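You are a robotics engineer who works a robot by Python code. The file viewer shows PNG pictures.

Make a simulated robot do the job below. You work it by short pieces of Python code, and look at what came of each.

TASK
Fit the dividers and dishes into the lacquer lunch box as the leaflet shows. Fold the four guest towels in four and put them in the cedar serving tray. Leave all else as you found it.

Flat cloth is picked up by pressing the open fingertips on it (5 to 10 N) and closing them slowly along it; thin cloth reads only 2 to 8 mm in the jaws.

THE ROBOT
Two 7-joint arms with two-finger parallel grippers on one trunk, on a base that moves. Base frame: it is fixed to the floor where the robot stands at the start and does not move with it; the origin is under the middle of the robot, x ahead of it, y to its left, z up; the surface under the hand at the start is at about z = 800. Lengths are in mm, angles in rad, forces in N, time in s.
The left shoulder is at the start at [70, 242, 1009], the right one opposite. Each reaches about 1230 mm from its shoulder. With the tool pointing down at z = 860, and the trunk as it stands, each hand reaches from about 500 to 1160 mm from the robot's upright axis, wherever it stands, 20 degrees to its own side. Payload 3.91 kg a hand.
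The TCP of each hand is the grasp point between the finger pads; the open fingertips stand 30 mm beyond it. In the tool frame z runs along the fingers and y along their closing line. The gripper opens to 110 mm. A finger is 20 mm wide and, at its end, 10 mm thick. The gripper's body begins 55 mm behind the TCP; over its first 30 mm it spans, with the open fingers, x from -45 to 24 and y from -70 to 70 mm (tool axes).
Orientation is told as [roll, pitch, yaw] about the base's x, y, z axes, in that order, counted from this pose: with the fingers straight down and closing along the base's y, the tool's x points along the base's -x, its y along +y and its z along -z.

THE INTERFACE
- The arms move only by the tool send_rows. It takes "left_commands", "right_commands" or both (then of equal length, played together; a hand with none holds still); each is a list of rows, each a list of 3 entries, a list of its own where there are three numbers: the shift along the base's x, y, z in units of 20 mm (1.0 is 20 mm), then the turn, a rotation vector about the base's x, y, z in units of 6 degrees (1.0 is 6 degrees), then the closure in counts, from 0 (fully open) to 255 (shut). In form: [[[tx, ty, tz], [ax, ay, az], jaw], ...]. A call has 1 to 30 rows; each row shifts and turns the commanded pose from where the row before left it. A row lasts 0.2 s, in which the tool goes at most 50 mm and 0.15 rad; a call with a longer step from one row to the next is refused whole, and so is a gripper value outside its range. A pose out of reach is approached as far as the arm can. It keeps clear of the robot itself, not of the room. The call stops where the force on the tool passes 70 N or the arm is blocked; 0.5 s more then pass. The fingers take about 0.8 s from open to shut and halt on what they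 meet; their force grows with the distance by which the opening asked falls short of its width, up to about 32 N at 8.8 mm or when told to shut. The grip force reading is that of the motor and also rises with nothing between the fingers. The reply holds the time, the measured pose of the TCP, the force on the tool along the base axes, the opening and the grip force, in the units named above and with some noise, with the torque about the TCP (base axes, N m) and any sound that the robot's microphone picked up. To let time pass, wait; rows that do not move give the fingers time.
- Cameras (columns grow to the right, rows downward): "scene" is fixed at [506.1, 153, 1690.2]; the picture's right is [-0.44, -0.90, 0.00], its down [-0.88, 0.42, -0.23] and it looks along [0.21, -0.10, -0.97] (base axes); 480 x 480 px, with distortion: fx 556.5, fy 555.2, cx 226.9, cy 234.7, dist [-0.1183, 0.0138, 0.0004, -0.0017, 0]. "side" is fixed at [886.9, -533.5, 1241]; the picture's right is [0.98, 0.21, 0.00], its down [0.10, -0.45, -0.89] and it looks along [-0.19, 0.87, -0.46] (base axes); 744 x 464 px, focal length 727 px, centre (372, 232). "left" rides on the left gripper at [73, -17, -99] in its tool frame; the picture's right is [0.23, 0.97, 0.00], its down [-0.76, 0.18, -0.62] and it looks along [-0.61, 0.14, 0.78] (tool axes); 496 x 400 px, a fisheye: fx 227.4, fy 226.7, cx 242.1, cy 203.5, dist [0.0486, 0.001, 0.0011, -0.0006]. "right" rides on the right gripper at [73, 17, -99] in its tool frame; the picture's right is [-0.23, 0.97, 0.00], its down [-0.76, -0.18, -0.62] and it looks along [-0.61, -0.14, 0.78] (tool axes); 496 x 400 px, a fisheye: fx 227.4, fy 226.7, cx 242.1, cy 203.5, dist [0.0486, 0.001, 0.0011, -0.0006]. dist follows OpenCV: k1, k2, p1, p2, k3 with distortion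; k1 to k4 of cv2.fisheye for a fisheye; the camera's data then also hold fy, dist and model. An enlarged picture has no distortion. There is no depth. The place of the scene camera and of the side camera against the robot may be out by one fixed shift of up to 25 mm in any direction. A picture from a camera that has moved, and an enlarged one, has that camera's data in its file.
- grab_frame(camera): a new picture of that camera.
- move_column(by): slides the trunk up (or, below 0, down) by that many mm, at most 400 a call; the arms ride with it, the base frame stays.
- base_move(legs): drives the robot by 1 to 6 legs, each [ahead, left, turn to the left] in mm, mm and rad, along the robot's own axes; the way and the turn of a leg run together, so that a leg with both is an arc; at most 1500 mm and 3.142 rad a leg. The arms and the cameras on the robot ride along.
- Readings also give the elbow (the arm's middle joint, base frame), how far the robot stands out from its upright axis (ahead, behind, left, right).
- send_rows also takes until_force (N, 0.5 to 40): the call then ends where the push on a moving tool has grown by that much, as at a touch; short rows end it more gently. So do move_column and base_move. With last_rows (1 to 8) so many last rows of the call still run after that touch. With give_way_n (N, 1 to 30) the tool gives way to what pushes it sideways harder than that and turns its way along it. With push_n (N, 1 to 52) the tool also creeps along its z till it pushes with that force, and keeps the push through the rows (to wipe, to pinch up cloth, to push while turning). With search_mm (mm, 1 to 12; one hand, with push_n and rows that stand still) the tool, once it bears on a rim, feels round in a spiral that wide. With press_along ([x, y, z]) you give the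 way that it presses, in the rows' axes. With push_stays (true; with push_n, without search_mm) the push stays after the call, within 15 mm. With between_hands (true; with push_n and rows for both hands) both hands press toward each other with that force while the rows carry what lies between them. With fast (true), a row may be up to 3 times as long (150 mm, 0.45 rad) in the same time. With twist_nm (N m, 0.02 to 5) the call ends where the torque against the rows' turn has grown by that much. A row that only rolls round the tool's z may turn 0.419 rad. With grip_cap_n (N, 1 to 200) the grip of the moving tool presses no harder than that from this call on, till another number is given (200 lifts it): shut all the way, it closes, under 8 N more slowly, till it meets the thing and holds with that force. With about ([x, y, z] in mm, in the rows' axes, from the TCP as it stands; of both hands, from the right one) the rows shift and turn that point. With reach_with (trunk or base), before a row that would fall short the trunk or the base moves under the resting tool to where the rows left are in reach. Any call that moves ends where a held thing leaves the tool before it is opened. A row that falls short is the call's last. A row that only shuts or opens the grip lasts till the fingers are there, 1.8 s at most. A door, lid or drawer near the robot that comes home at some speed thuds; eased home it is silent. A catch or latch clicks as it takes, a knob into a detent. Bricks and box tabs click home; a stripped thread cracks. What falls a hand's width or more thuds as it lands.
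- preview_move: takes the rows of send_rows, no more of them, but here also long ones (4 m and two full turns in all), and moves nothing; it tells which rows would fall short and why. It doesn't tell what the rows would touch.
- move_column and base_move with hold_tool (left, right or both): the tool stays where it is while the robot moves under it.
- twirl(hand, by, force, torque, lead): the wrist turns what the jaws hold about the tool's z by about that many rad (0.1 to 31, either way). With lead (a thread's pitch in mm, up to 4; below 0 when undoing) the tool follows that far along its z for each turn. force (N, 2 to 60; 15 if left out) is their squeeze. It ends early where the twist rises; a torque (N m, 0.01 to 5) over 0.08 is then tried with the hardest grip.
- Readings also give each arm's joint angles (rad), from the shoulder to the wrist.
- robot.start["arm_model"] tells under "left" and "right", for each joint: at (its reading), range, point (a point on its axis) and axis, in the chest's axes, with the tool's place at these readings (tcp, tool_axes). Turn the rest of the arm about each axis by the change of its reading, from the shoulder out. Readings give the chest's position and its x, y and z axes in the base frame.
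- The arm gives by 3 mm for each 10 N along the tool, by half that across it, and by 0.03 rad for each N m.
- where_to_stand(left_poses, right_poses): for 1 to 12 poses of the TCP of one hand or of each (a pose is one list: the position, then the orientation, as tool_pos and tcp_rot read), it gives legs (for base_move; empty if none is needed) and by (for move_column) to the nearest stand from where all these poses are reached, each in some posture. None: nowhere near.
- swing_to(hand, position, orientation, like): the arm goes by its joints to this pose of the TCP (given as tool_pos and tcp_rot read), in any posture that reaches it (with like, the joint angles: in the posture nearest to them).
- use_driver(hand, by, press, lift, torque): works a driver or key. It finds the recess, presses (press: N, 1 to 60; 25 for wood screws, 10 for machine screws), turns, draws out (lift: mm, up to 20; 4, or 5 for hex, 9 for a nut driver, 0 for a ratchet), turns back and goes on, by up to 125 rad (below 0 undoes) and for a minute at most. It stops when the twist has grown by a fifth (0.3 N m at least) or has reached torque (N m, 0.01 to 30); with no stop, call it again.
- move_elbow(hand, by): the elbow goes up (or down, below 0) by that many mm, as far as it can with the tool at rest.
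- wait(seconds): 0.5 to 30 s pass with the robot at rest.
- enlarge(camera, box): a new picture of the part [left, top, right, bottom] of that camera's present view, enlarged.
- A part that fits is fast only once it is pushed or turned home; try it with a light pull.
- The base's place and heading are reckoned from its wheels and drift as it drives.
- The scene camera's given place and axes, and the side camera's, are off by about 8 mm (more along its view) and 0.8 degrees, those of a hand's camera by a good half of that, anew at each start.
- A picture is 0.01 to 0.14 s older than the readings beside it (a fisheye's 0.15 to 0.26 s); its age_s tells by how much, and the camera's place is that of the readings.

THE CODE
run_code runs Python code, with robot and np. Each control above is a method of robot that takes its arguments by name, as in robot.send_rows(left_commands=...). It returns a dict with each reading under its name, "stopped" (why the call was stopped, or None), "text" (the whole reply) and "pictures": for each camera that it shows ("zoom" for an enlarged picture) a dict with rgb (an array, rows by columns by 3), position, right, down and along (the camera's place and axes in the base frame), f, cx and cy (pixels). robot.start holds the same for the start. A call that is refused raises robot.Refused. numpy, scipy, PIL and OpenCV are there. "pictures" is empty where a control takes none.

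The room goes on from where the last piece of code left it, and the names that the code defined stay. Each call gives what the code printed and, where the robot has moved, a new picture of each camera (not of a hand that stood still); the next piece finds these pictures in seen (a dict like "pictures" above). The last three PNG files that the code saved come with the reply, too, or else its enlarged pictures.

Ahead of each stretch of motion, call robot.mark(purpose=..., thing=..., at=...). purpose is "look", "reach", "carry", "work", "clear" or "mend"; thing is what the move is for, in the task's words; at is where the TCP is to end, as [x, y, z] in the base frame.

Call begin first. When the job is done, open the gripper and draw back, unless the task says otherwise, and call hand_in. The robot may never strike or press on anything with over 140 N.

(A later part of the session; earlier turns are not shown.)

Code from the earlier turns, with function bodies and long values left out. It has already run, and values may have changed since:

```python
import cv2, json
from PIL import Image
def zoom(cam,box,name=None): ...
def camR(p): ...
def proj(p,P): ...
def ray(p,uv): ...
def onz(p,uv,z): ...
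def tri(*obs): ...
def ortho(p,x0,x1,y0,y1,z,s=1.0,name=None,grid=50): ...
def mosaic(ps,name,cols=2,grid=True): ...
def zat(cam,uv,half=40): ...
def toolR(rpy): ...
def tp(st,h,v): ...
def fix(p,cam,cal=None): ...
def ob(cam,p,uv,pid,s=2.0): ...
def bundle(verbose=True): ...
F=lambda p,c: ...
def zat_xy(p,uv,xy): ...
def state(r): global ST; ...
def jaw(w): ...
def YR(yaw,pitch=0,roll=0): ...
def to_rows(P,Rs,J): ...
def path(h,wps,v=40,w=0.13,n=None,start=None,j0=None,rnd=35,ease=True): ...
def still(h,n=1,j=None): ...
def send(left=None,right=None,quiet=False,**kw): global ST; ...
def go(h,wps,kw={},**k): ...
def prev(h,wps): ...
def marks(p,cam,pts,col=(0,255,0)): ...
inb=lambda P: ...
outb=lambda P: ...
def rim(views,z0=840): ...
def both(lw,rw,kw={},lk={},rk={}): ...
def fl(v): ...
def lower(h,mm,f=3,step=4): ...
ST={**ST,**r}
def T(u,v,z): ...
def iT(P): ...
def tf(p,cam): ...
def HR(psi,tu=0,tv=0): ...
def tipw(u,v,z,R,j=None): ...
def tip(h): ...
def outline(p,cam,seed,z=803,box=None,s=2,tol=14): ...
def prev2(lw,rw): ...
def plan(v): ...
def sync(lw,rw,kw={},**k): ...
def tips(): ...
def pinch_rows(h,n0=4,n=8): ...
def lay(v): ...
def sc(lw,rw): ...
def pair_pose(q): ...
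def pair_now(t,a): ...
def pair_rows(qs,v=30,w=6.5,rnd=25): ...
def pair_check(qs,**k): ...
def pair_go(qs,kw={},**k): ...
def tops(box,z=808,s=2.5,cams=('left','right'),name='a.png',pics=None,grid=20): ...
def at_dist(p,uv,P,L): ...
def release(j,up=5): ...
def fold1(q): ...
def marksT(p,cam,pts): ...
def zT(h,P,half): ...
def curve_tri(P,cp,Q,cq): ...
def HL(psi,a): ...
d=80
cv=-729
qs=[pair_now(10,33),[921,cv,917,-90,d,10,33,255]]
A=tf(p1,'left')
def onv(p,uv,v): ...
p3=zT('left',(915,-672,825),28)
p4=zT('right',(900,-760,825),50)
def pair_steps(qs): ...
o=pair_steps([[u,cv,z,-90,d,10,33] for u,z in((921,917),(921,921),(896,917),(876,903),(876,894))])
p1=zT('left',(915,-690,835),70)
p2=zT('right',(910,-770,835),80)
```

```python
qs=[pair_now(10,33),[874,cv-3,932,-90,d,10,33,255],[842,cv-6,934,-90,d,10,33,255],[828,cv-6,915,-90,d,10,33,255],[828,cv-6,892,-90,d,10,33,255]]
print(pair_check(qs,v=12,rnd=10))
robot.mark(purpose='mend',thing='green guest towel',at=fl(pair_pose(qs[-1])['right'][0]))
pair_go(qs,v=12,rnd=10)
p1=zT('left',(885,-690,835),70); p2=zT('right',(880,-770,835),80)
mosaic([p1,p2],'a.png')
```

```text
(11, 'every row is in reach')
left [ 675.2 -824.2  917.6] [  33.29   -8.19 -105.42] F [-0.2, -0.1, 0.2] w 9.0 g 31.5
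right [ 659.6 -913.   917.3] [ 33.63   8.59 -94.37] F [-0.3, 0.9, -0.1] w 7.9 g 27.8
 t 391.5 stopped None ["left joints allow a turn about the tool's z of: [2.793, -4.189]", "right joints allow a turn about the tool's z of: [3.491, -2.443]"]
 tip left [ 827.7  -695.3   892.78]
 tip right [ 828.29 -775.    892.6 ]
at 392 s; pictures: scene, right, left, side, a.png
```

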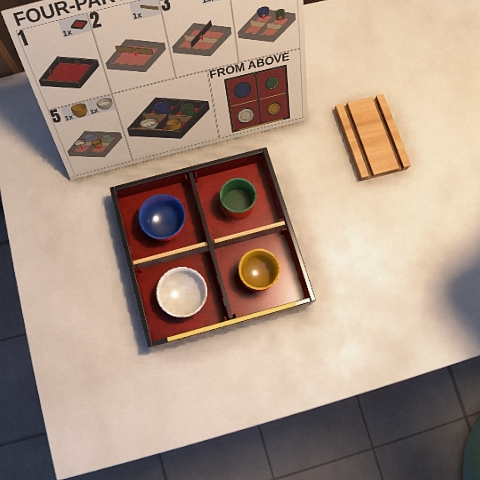

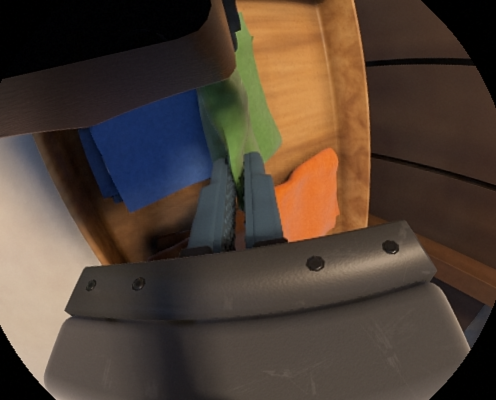

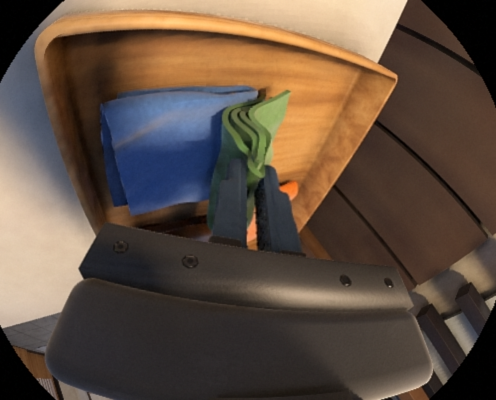

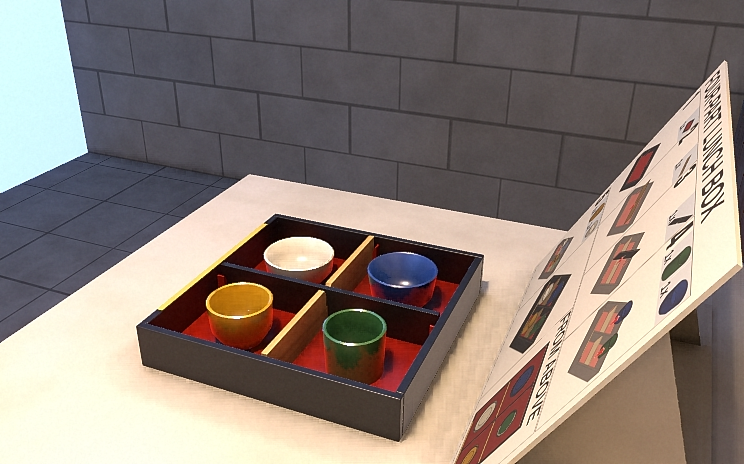

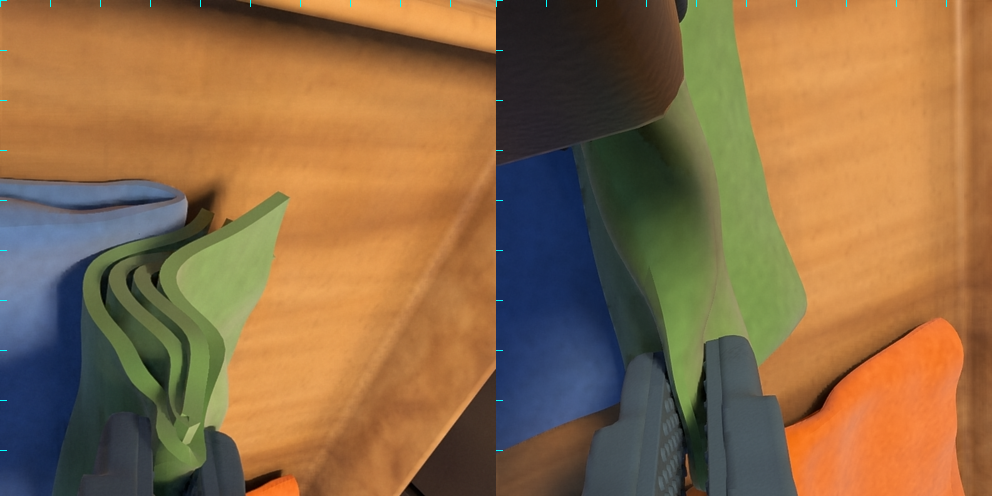

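```python
A=tf(p1,'left')
for nm,uv in(('bottom end',(207,211)),('2nd',(228,221)),('top',(282,194))): print(nm,onz(A,uv,809).round(),onz(A,uv,820).round())
qs=[pair_now(10,33),[836,cv-5,872,-90,d,10,35,255],[856,cv-4,860,-90,d,10,36,255],[880,cv-2,854,-90,d,10,35,255]]
print(pair_check(qs,v=10,rnd=10))
robot.mark(purpose='carry',thing='green guest towel',at=fl(pair_pose([893,cv,826,-90,d,10,28])['right'][0]))
pair_go(qs,v=10,rnd=10)
p1=zT('left',(935,-680,825),85); p2=zT('right',(940,-770,825),100)
mosaic([p1,p2],'a.png')
```

```text
bottom end [ 889. -677.  809.] [ 879. -672.  820.]
2nd [ 899. -680.  809.] [ 889. -675.  820.]
top [ 919. -671.  809.] [ 907. -667.  820.]
(9, 'every row is in reach')
left [ 726.7 -828.2  878.8] [  35.7    -8.59 -106.4 ] F [-1.8, -1.2, 3.4] w 9.0 g 32.0
right [ 709.7 -917.7  878.7] [ 35.18   8.37 -94.82] F [-1.4, 2.3, 2.2] w 7.9 g 27.0
 t 393.7 stopped None ["left joints allow a turn about the tool's z of: [2.793, -4.189]", "right joints allow a turn about the tool's z of: [3.491, -2.443]"]
 tip left [ 880.03 -690.48  854.71]
 tip right [ 879.14 -770.9   854.44]
at 394 s; pictures: scene, right, left, side, a.png
```

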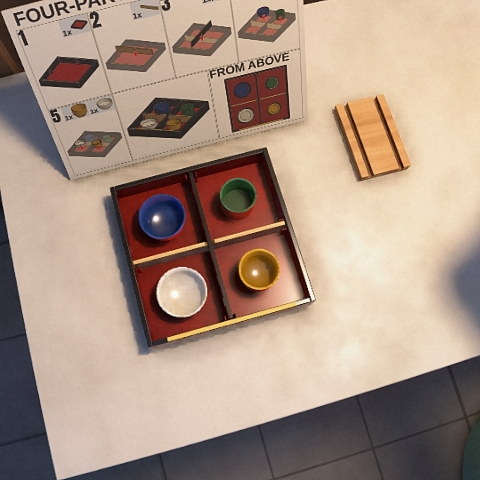

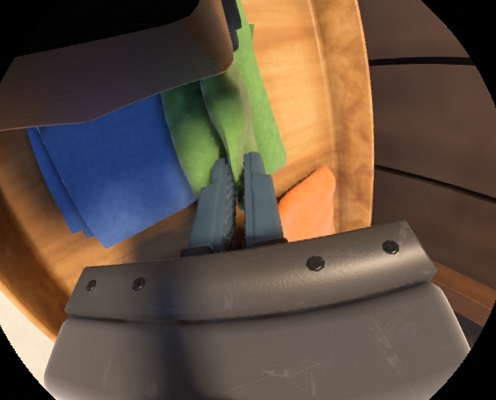

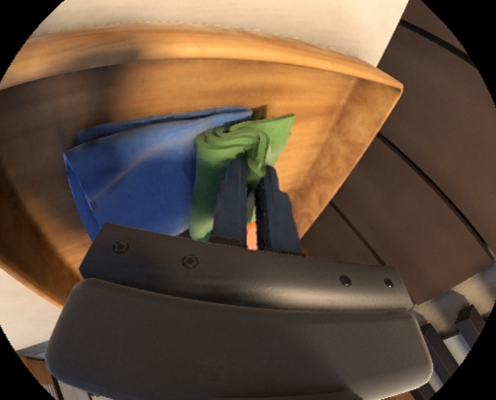

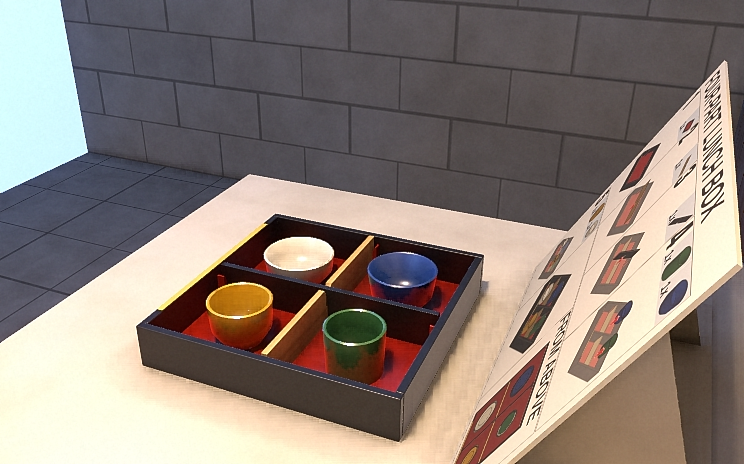

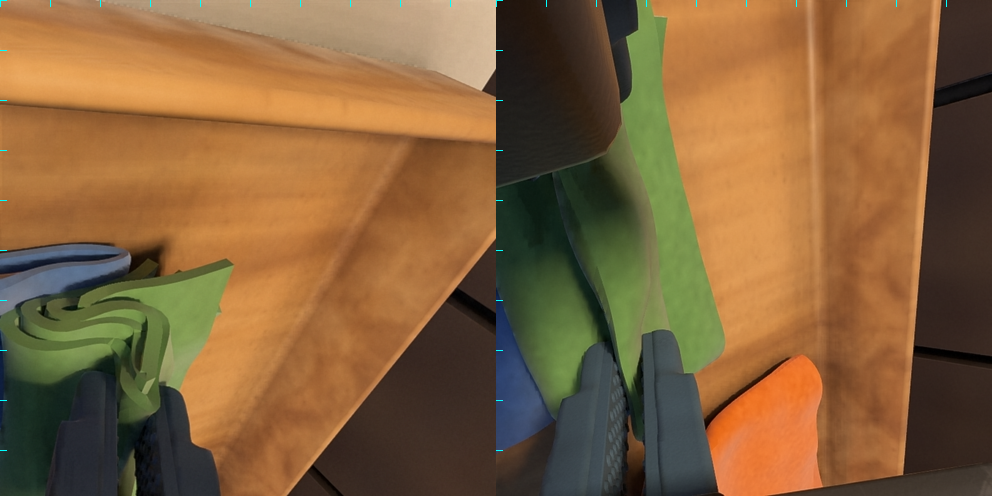

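```python
qs=[pair_now(10,35),[876,cv-2,886,-90,d,10,34,255],[886,cv-2,906,-90,d,10,33,255],[902,cv-2,902,-90,d,10,33,255]]
robot.mark(purpose='mend',thing='green guest towel',at=fl(pair_pose(qs[-1])['right'][0]))
pair_go(qs,v=10,rnd=8)
p1=zT('left',(925,-685,835),70); p2=zT('right',(915,-770,835),85)
mosaic([p1,p2],'a.png')
```

```text
left [ 749.5 -833.6  925.6] [  33.29   -8.31 -105.71] F [-0.2, 0.5, 0.3] w 8.6 g 32.3
right [ 733.5 -922.   927. ] [ 33.4    8.02 -94.82] F [-0.4, 0.7, -0.4] w 7.9 g 27.3
 t 395.8 stopped None ["left joints allow a turn about the tool's z of: [2.618, -4.189]", "right joints allow a turn about the tool's z of: [3.665, -2.269]"]
 tip left [ 902.46 -691.4   900.79]
 tip right [ 902.57 -771.02  902.2 ]
at 396 s; pictures: scene, right, left, side, a.png
```

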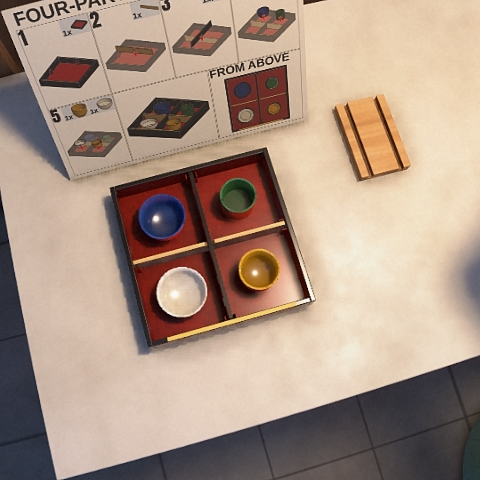

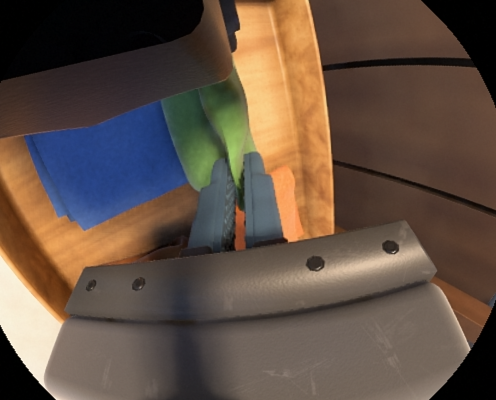

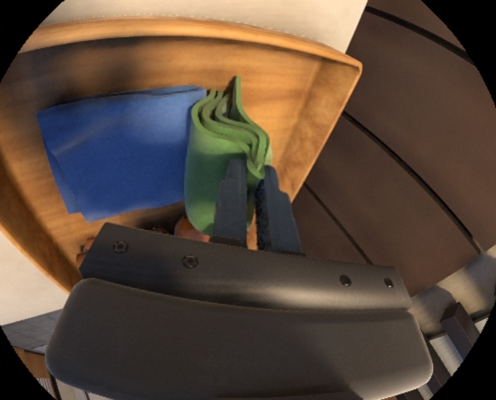

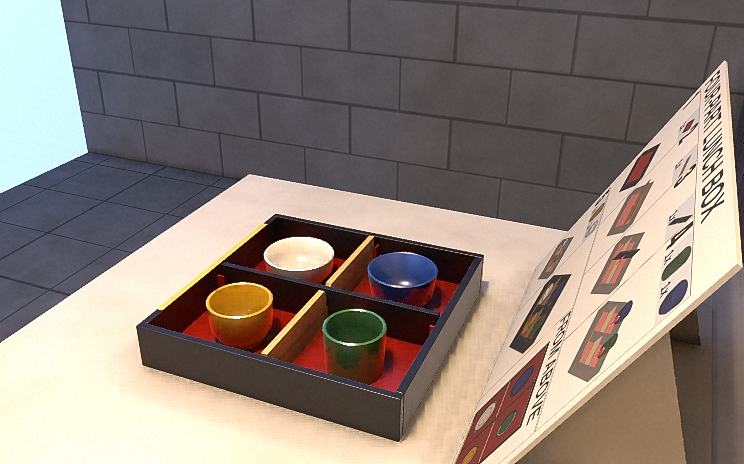

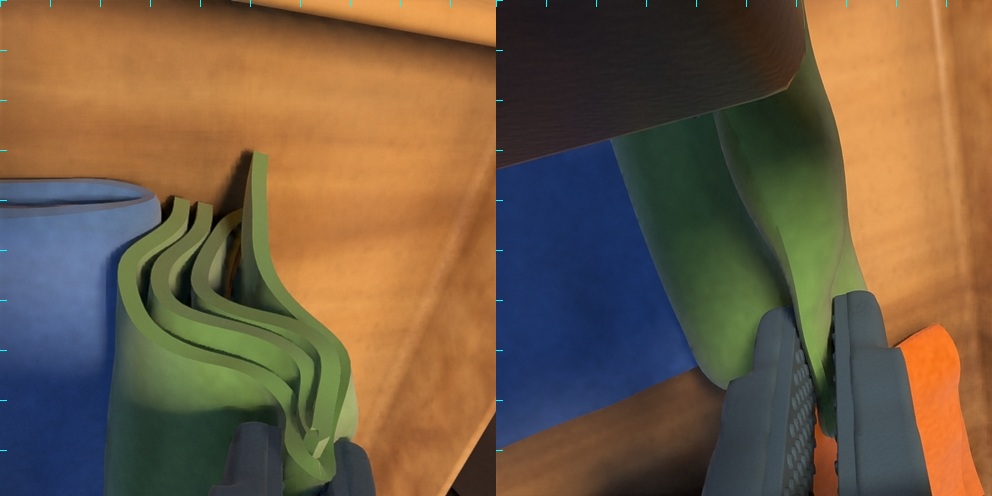

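```python
A=tf(p1,'left')
for nm,uv in(('bottom end',(178,198)),('2nd',(200,203)),('3rd',(238,211)),('top',(256,152)),('blue fold',(160,205))): print(nm,onz(A,uv,809).round(),onz(A,uv,820).round())
for uv in [(181,200),(165,225),(135,250),(126,280),(145,325),(200,355),(262,380),(292,425)]:
    print(uv,onv(A,uv,-672).round())
tops((700,1050,-860,-600),z=820,s=3)
```

```text
bottom end [ 911. -672.  809.] [ 905. -667.  820.]
2nd [ 918. -673.  809.] [ 912. -668.  820.]
3rd [ 931. -675.  809.] [ 924. -670.  820.]
top [ 934. -659.  809.] [ 927. -655.  820.]
blue fold [ 905. -674.  809.] [ 900. -669.  820.]
(181, 200) [ 911. -672.  810.]
(165, 225) [ 900. -672.  825.]
(135, 250) [ 886. -672.  838.]
(126, 280) [ 878. -672.  851.]
(145, 325) [ 876. -672.  870.]
(200, 355) [ 883. -672.  882.]
(262, 380) [ 892. -672.  893.]
(292, 425) [ 891. -672.  908.]
at 396 s; pictures: a.png
```

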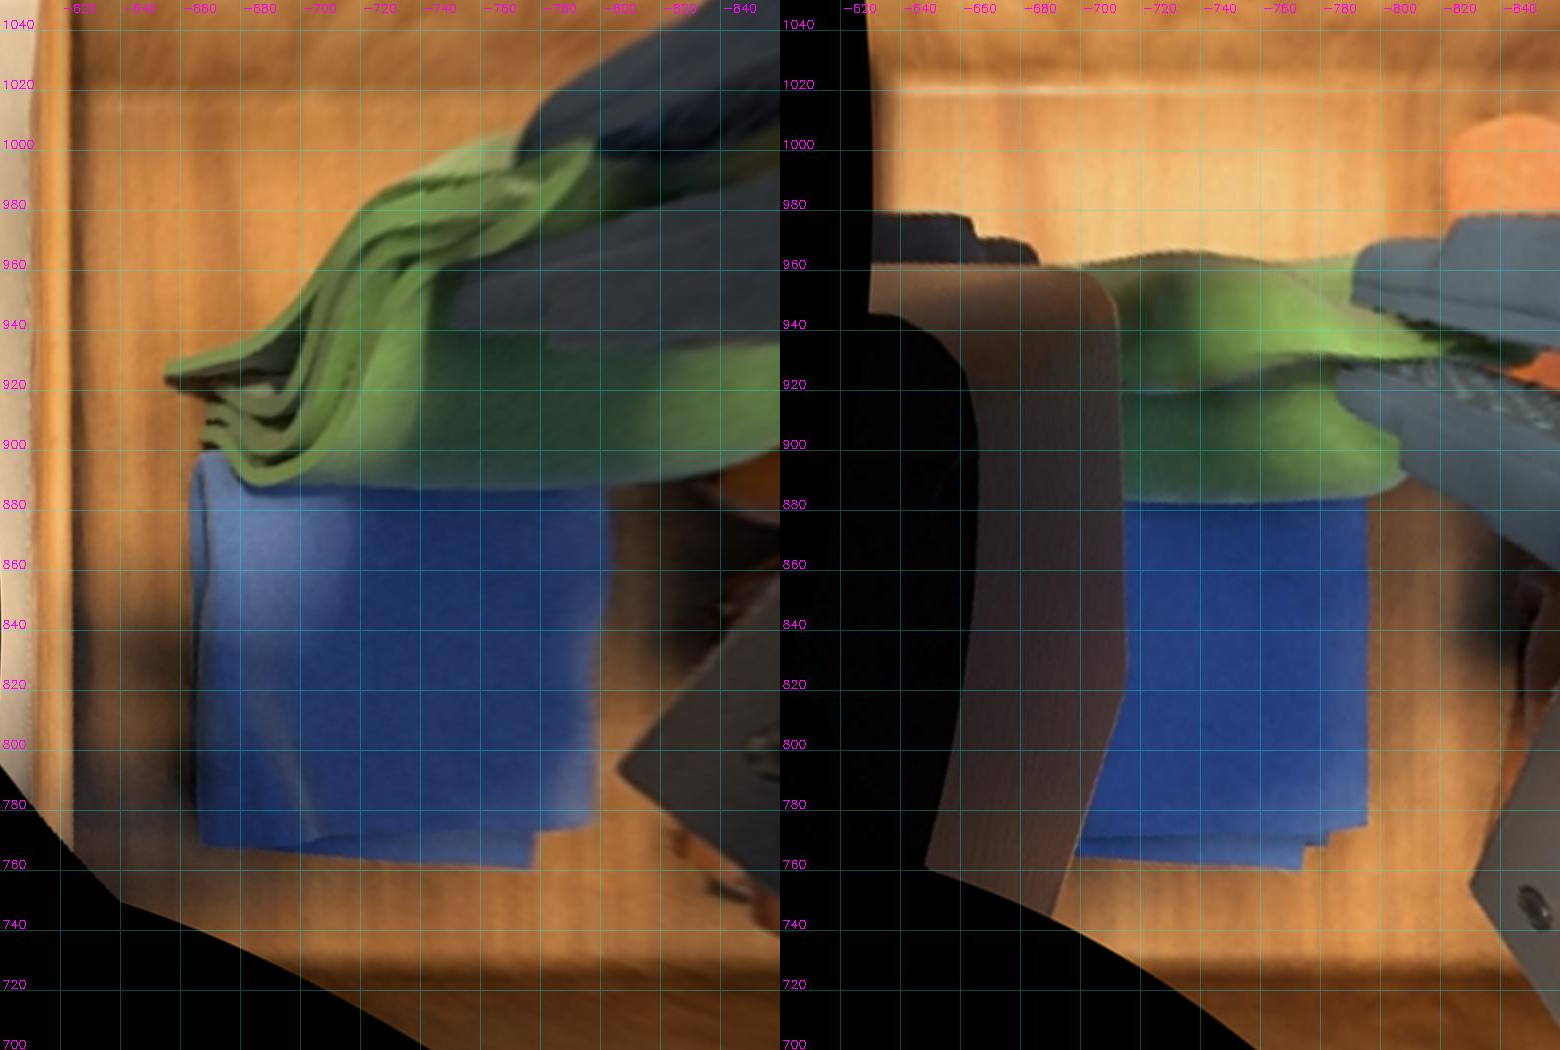

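```python
qs=[pair_now(10,33),[922,cv-2,901,-90,d,10,33,255],[945,cv-1,897,-90,d,10,33,255],[975,cv,896,-90,d,10,33,255]]
robot.mark(purpose='mend',thing='green guest towel',at=fl(pair_pose(qs[-1])['right'][0]))
pair_go(qs,v=12,rnd=8)
p1=zT('left',(985,-685,835),70); p2=zT('right',(975,-770,835),85)
mosaic([p1,p2],'a.png')
```

```text
left [ 821.4 -844.2  920.6] [  33.29   -8.31 -105.71] F [-0.5, 0.2, 0.0] w 8.6 g 32.4
right [ 805.4 -932.7  920.1] [ 33.29   8.48 -94.71] F [-0.3, 0.4, -0.1] w 7.9 g 27.2
 t 397.6 stopped None ["left joints allow a turn about the tool's z of: [2.443, -3.665]", "right joints allow a turn about the tool's z of: [4.014, -2.094]"]
 tip left [ 975.09 -688.98  895.79]
 tip right [ 975.14 -768.47  895.3 ]
at 398 s; pictures: scene, right, left, side, a.png
```

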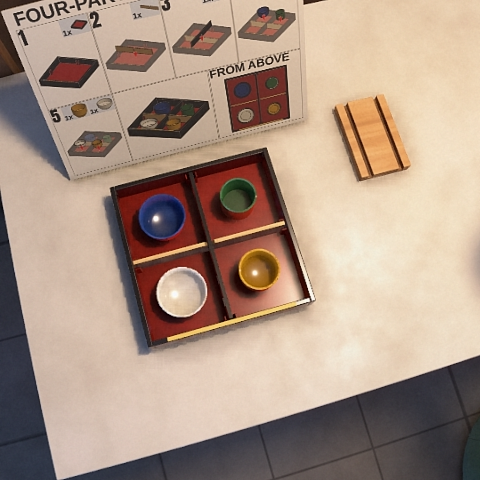

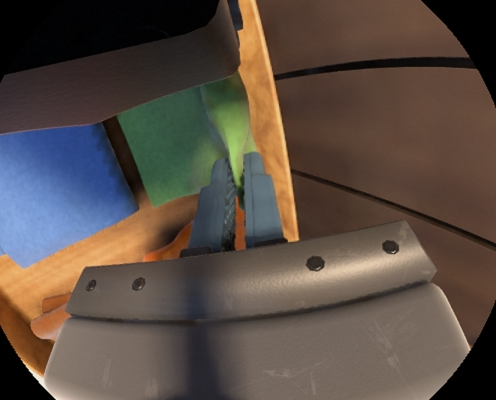

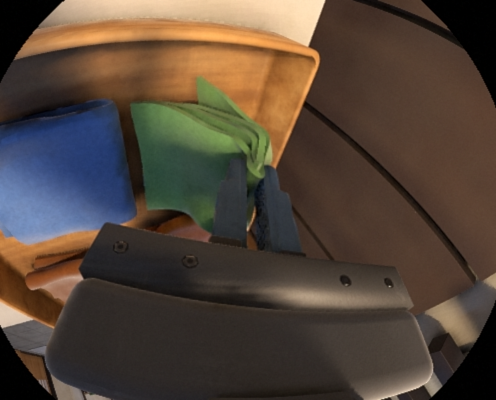

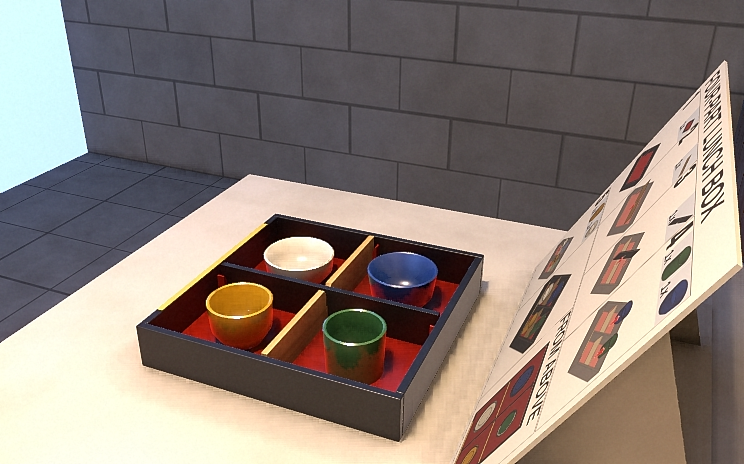

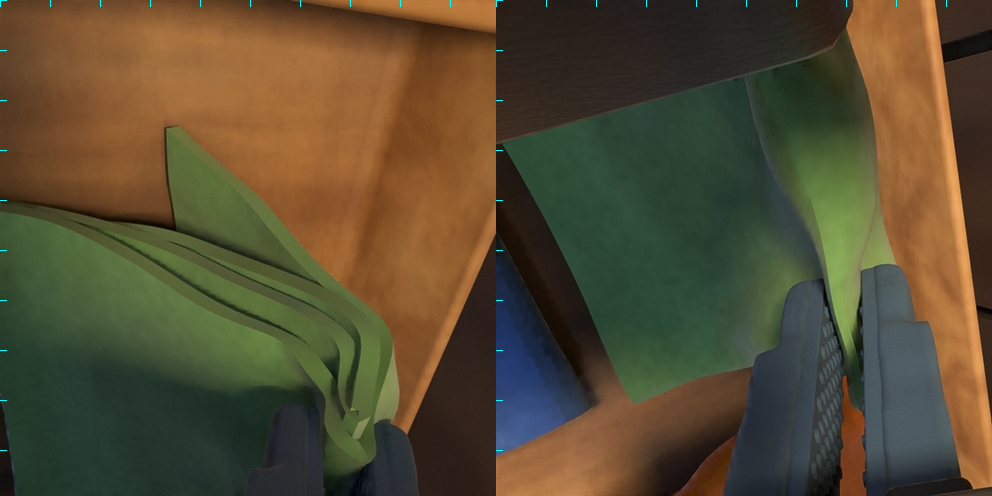

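```python
pl=robot.grab_frame(camera='left')['pictures']['left']; pr=robot.grab_frame(camera='right')['pictures']['right']
Image.fromarray(np.hstack([cv2.resize(pl['rgb'],None,fx=2,fy=2,interpolation=cv2.INTER_CUBIC),cv2.resize(pr['rgb'],None,fx=2,fy=2,interpolation=cv2.INTER_CUBIC)])).save('a.png')
for u,a in((1060,33),(1075,33),(1075,45),(1090,45),(1110,45)):
    print(u,a,pair_check([pair_now(10,33),[975,cv,985,-90,d,10,a,255],[u,cv,985,-90,d,10,a,255],[u,cv,950,-90,d,10,a,255]],v=30))
print(ST['text'])
```

```text
1060 33 (8, 'every row is in reach')
1075 33 (9, 'every row is in reach')
1075 45 (9, 'every row is in reach')
1090 45 (9, 'every row is in reach')
1110 45 (10, 'every row is in reach')
clock: 397.6
left_tool_pos: [821.4, -844.2, 920.6]
left_tcp_rot: [0.581, -0.145, -1.845]
left_force: [-0.5, 0.2, 0.0]
left_torque: [-0.06, 0.02, -0.03]
left_width: 8.6
left_grip_force: 32.4
left_joint angles: [1.737, 0.243, -1.689, 1.216, 1.34, -1.086, -0.55]
left_elbow: [476.0, -349.0, 1092.0]
right_tool_pos: [805.4, -932.7, 920.1]
right_tcp_rot: [0.581, 0.148, -1.653]
right_force: [-0.3, 0.4, -0.1]
right_torque: [-0.02, 0.03, 0.01]
right_width: 7.9
right_grip_force: 27.2
right_joint angles: [1.97, 0.555, -2.079, 1.386, -1.48, 0.815, -0.78]
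right_elbow: [243.0, -1157.0, 1177.0]
left joints allow a turn about the tool's z of: [2.443, -3.665]
right joints allow a turn about the tool's z of: [4.014, -2.094]
trunk travel left (down, up): [-453.0, 487.0]
robot x, y, heading: [-170.7, -571.7, -0.178]
stands out: [1060.0, 270.0, 420.0, 600.0]
chest position: [-160.9, -575.1, 1007.3]
chest axes: [[0.983, -0.1832, -0.0124], [0.1833, 0.9831, 0.0018], [0.0118, -0.004, 0.9999]]
at 398 s; pictures: scene, side, a.png
```

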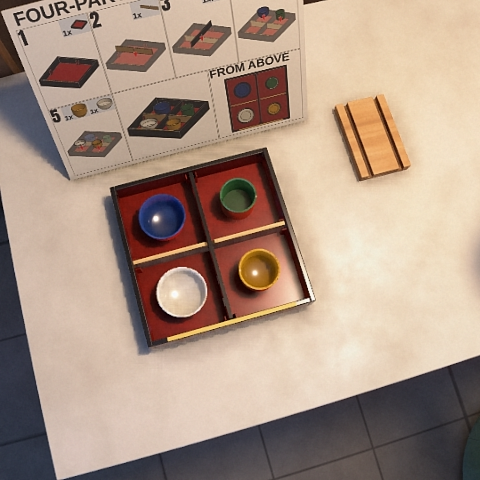

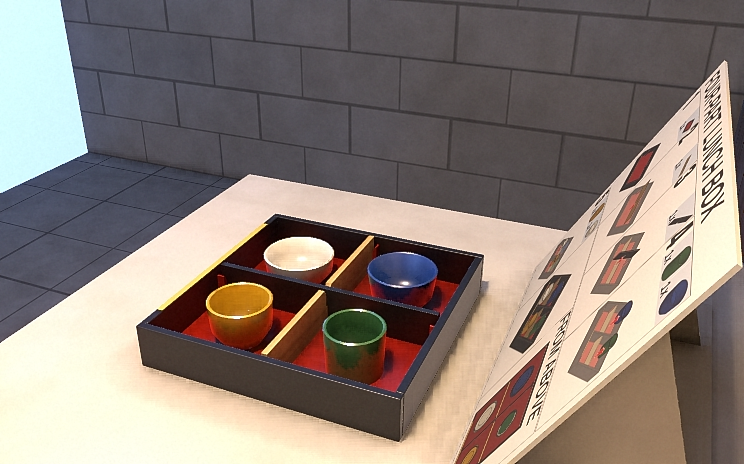

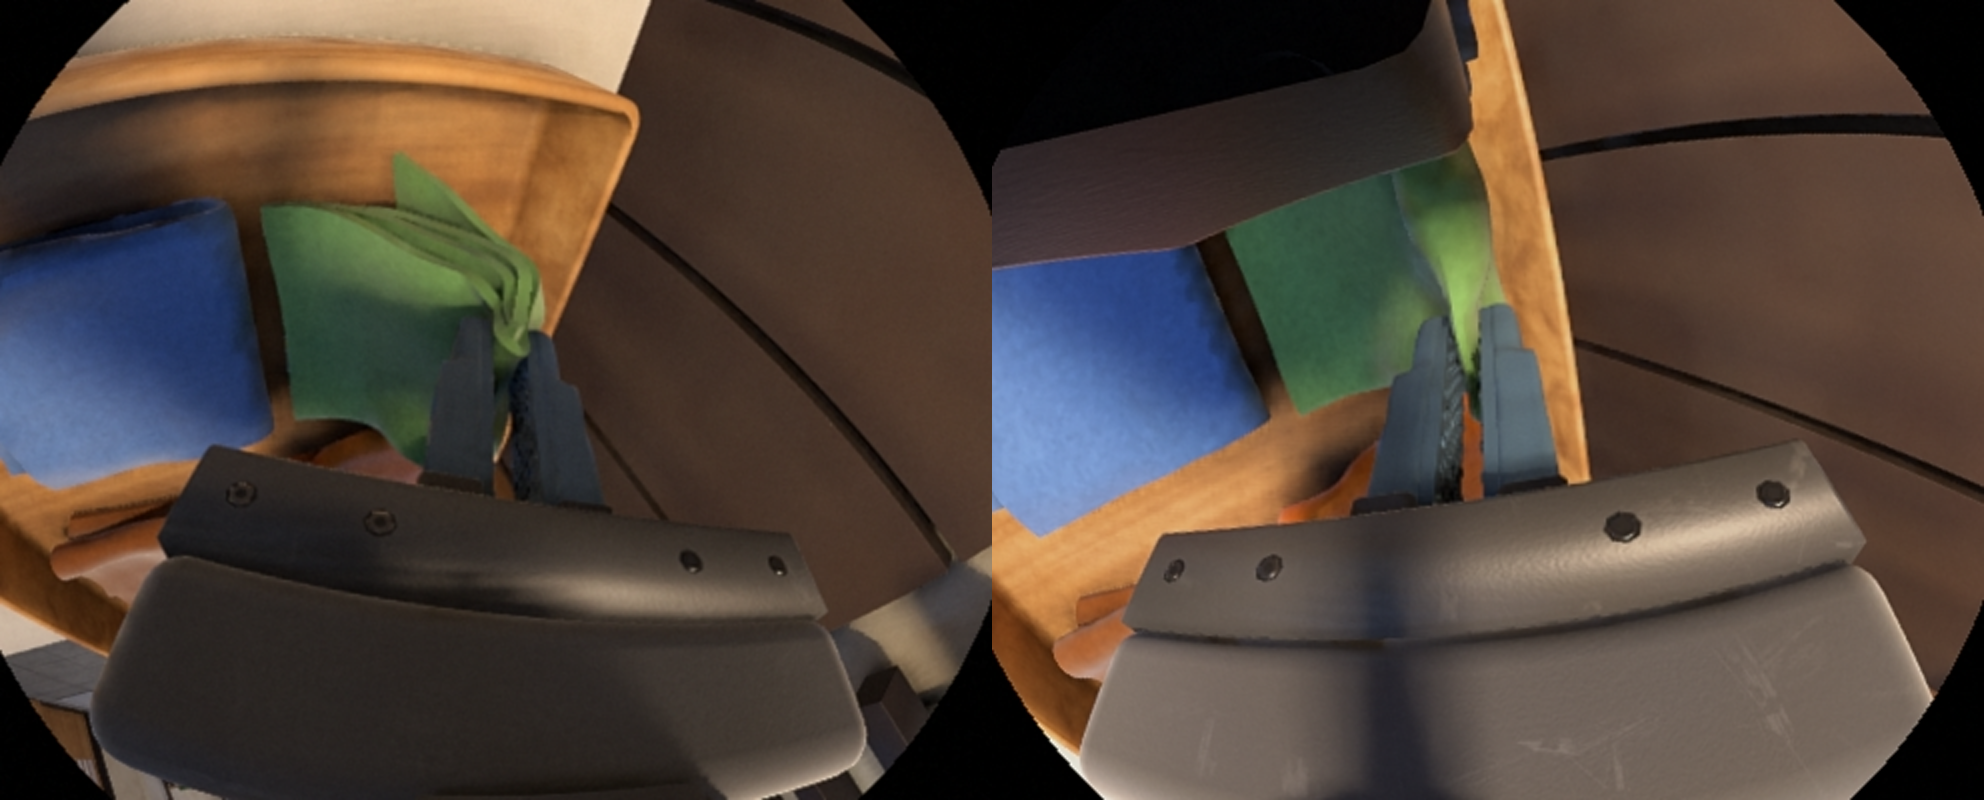

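```python
A=tf(pl,'left');B=tf(pr,'right')
def az(p,uv):
    r=ray(p,uv)[0]; return np.degrees(np.arctan2(r[1],r[0])),np.degrees(np.arcsin(r[2]))
print(A['position'],B['position'])
for nm,p,pts in(('L groove a',A,[(712,2),(912,85)]),('L groove b',A,[(612,209),(790,360),(935,530)]),('L groove c',A,[(590,417),(660,512)]),('R groove 1',B,[(1548-992,155),(1800-992,124),(1960-992,126)]),('R groove 2',B,[(1582-992,345),(1800-992,418),(1960-992,488)])):
    print(nm,[np.round(az(p,(x/2,y/2)),1) for x,y in pts])
```

```text
[ 893.69 -592.63  982.34] [ 916.27 -720.11 1019.51]
L groove a [array([ 10.5, -37.3]), array([ 10.7, -15.6])]
L groove b [array([-23.2, -36.9]), array([-22.7,  -9.3]), array([-22.7,  15.7])]
L groove c [array([-46.3, -20.6]), array([-46.5,  -6. ])]
R groove 1 [array([  1.2, -50.7]), array([  1.4, -21.7]), array([ 1.6, -4.8])]
R groove 2 [array([-33.6, -45.2]), array([-33.2, -17.3]), array([-33.6,   2.3])]
at 398 s; pictures: none, as the robot has not moved
```

```python
qs=[pair_now(10,33),[968,cv,975,-90,d,10,33,255],[1000,cv,994,-90,d,10,34,255],[1100,cv,990,-90,d,10,38,255],[1098,cv,945,-90,d,10,38,255],[1040,cv,918,-90,d,10,36,255],[985,cv,898,-90,d,10,34,255],[965,cv,888,-90,d,10,33,255]]
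print(pair_check(qs,v=22,rnd=20))
```

```text
(20, 'every row is in reach')
at 398 s; pictures: scene, side
```

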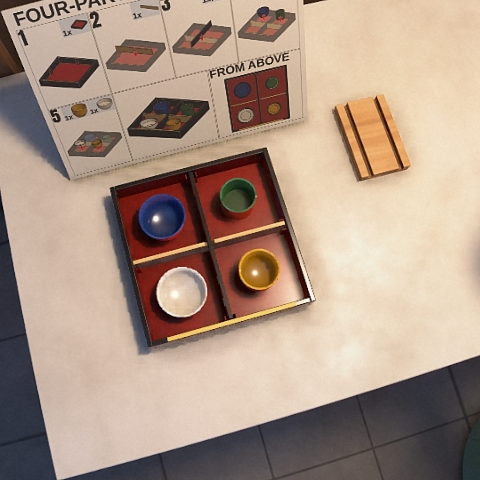

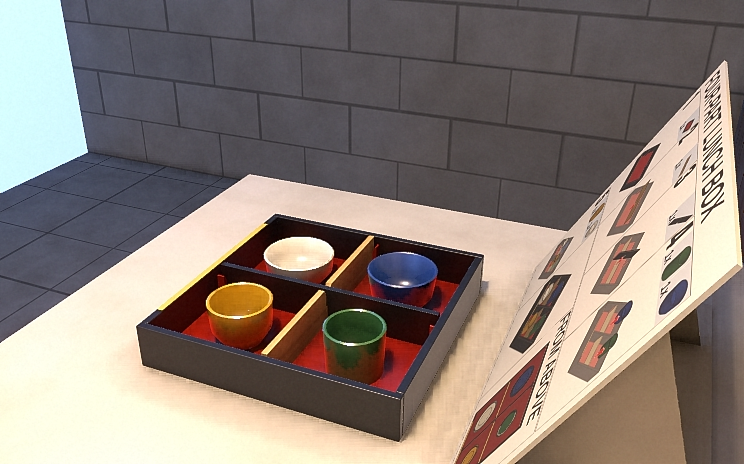

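```python
robot.mark(purpose='mend',thing='green guest towel',at=fl(pair_pose(qs[-1])['right'][0]))
pair_go(qs,v=20,rnd=20)
p1=zT('left',(1000,-680,850),75); p2=zT('right',(1010,-770,850),95)
mosaic([p1,p2],'a.png')
```

```text
left [ 811.6 -842.2  912.6] [  33.58   -8.31 -105.83] F [-0.5, -0.4, 0.3] w 8.6 g 31.7
right [ 795.3 -931.4  912.6] [ 33.58   8.42 -94.88] F [-0.1, 1.3, -0.4] w 7.9 g 27.6
 t 402.5 stopped None ["left joints allow a turn about the tool's z of: [2.443, -3.665]", "right joints allow a turn about the tool's z of: [3.84, -2.094]"]
 tip left [ 965.21 -688.8   887.87]
 tip right [ 965.12 -769.07  887.87]
at 403 s; pictures: scene, right, left, side, a.png
```

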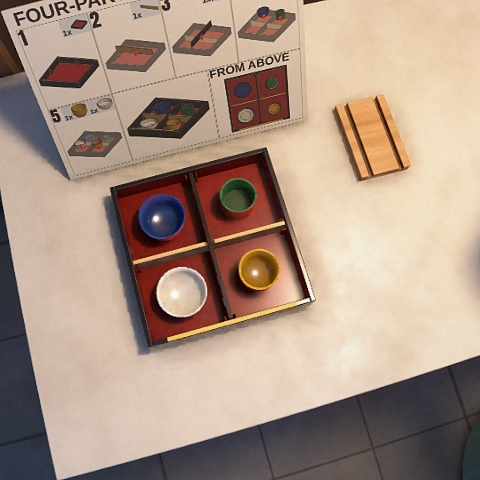

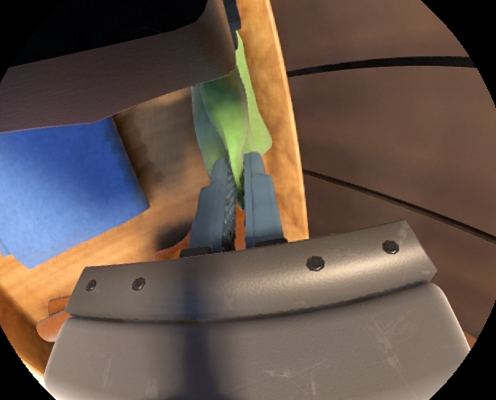

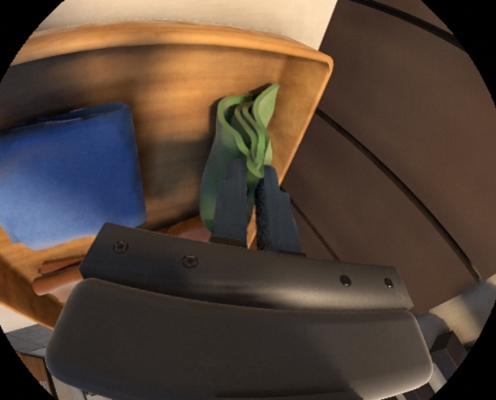

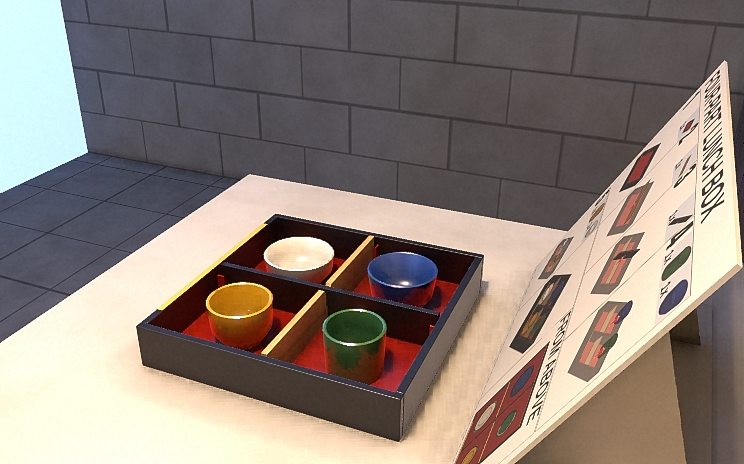

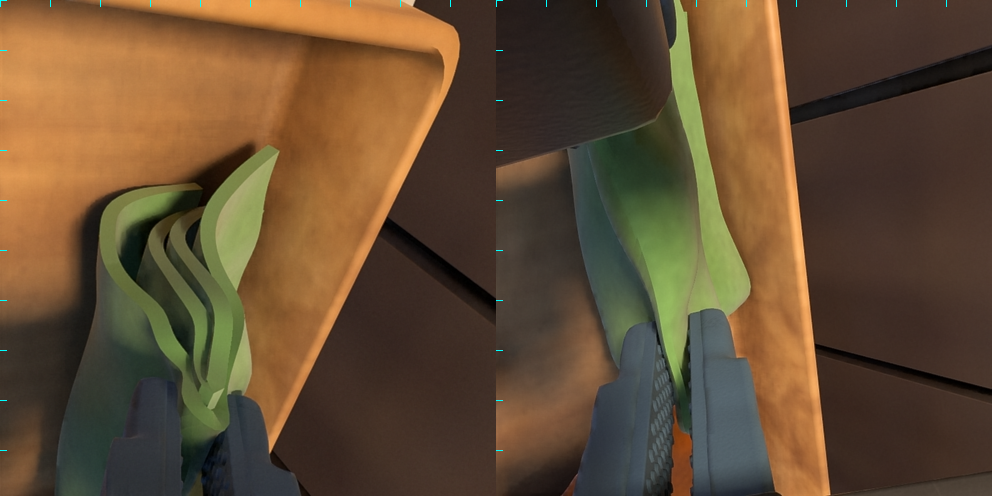

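```python
qs=[pair_now(10,33),[943,cv,876,-90,d,10,32,255],[923,cv,850,-90,d,10,30,255],[916,cv,828,-90,d,10,27,255],[892,cv,824,-90,d,10,27,255]]
print(pair_check(qs,v=10,rnd=8))
robot.mark(purpose='carry',thing='green guest towel',at=fl(pair_pose(qs[-1])['right'][0]))
pair_go(qs,v=10,rnd=8)
p1=zT('left',(930,-680,820),110); p2=zT('right',(900,-770,820),140)
mosaic([p1,p2],'b.png')
tops((700,1050,-860,-600),z=820,s=3)
```

```text
(12, 'every row is in reach')
left [ 741.6 -829.6  851.6] [  27.1    -9.11 -104.91] F [0.3, 0.0, 0.6] w 8.6 g 31.6
right [ 726.5 -918.8  852.2] [ 27.39   8.88 -95.4 ] F [0.8, 1.4, 3.4] w 7.9 g 27.9
 t 406.0 stopped None ["left joints allow a turn about the tool's z of: [2.618, -3.491]", "right joints allow a turn about the tool's z of: [3.665, -2.269]"]
 tip left [ 891.2  -689.03  825.23]
 tip right [ 892.4  -768.9   825.88]
at 406 s; pictures: scene, right, left, side, b.png, a.png
```

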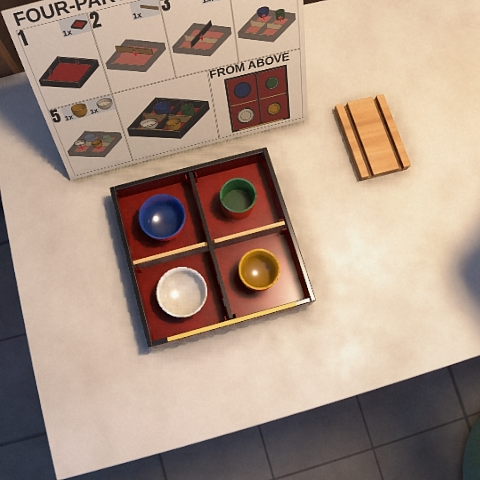

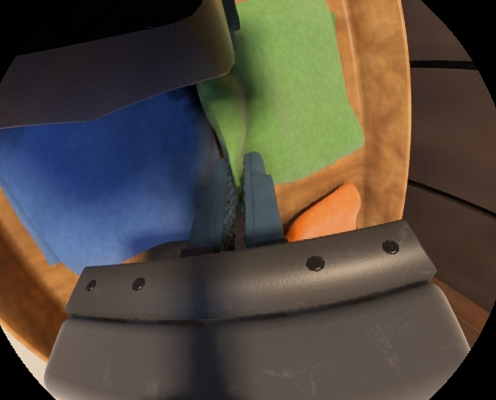

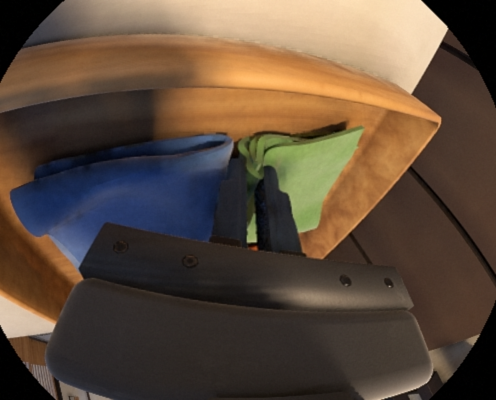

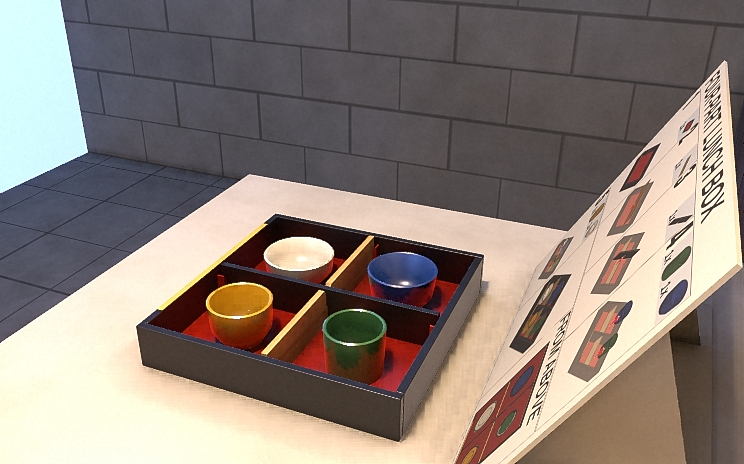

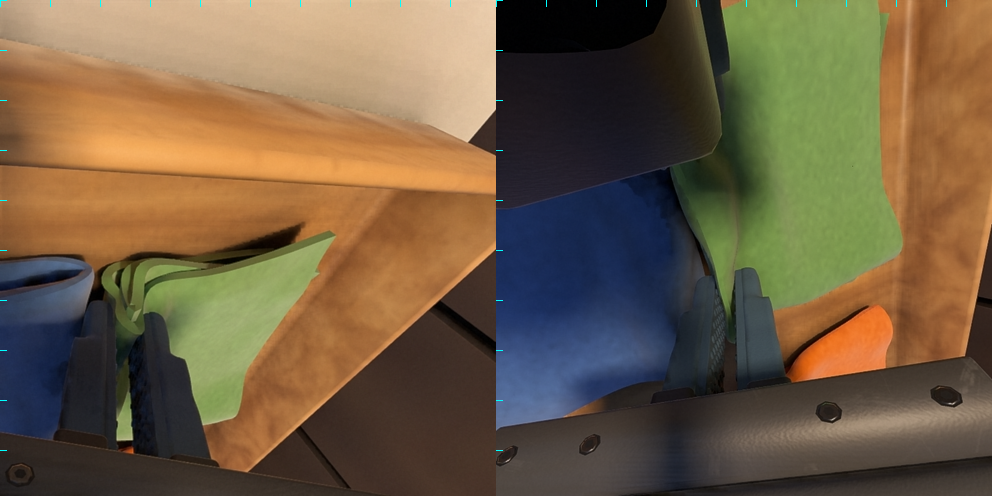

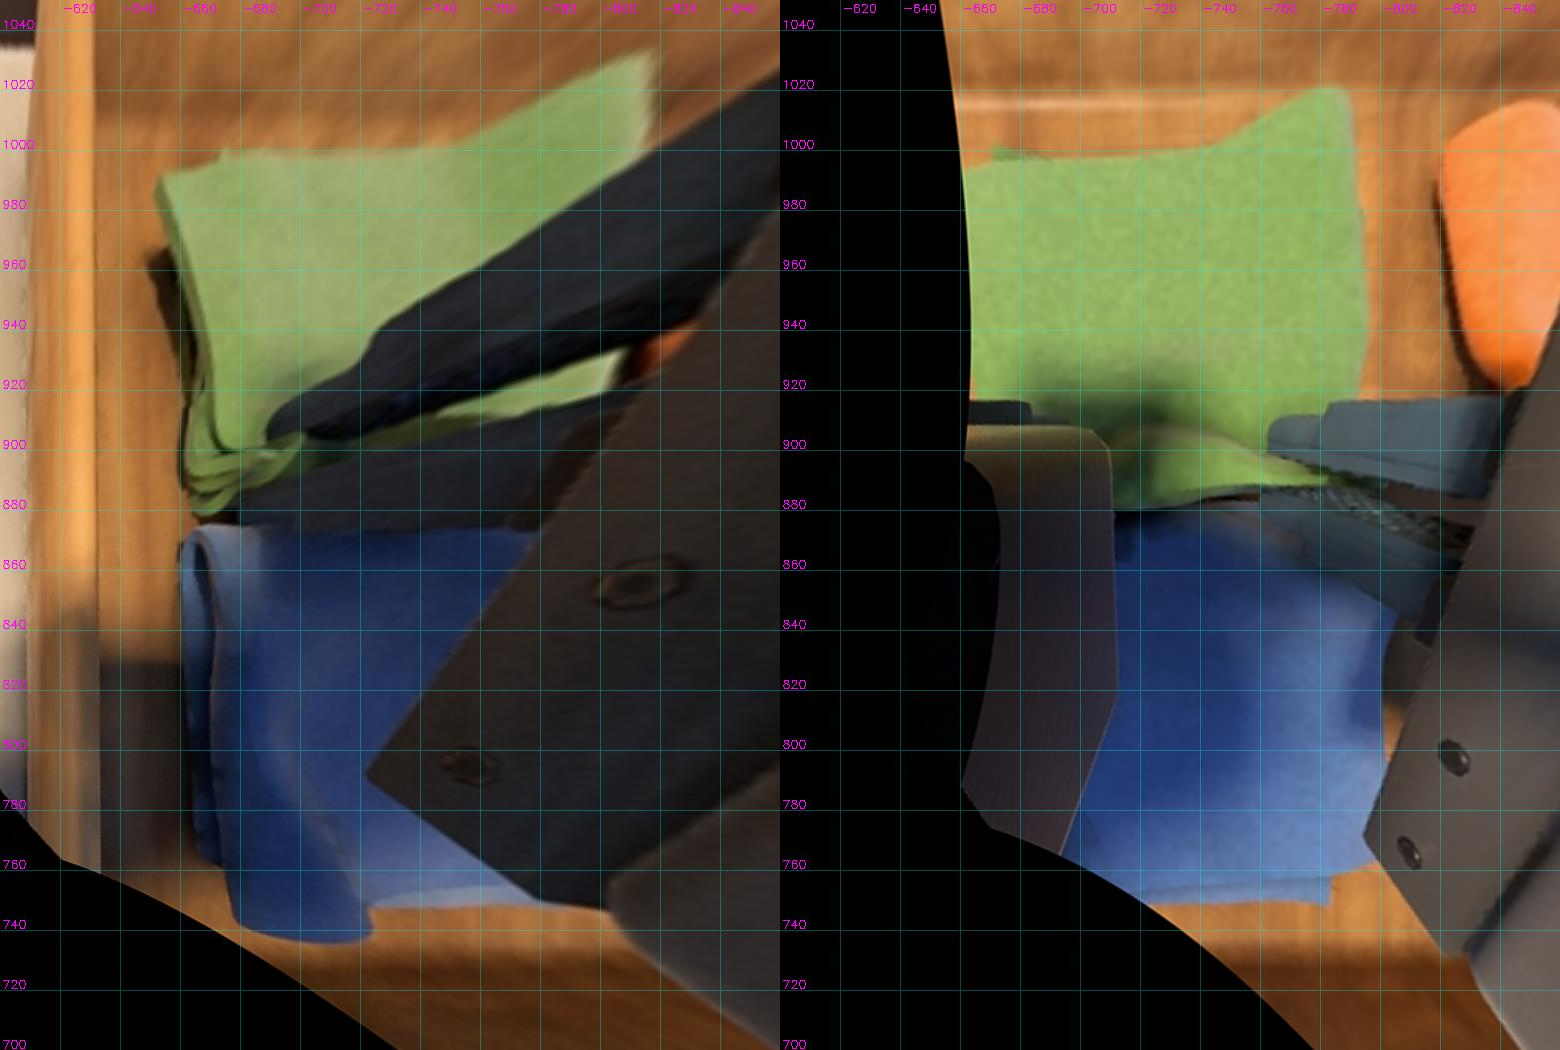

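```python
robot.mark(purpose='clear',thing='green guest towel',at=fl(pair_pose([840,cv,950,-90,100,10,15])['right'][0]))
release(jaw(32),up=7)
q0=pair_now(10,27)
qs=[q0,[880,cv,868,-90,82,10,26,jaw(34)],[850,cv-10,950,-90,130,6,14,jaw(70)]]
pair_go(qs,v=22,rnd=20)
tops((700,1050,-1040,-600),z=822,s=2.2)
p1=zT('left',(870,-680,820),120); p2=zT('right',(870,-770,820),140)
mosaic([p1,p2],'b.png')
```

```text
left [ 709.6 -810.3  978.9] [  14.5    -5.9  -101.81] F [-0.1, 0.3, 0.0] w 69.8 g 0.0
right [ 685.3 -944.4  978.4] [ 13.98   5.61 -98.72] F [-0.3, 0.2, -0.4] w 69.8 g 0.1
 t 408.9 stopped None ["left joints allow a turn about the tool's z of: [2.443, -3.491]", "right joints allow a turn about the tool's z of: [4.014, -2.094]"]
 tip left [ 850.41 -673.63  950.01]
 tip right [ 850.21 -803.68  949.43]
at 409 s; pictures: scene, right, left, side, a.png, b.png
```

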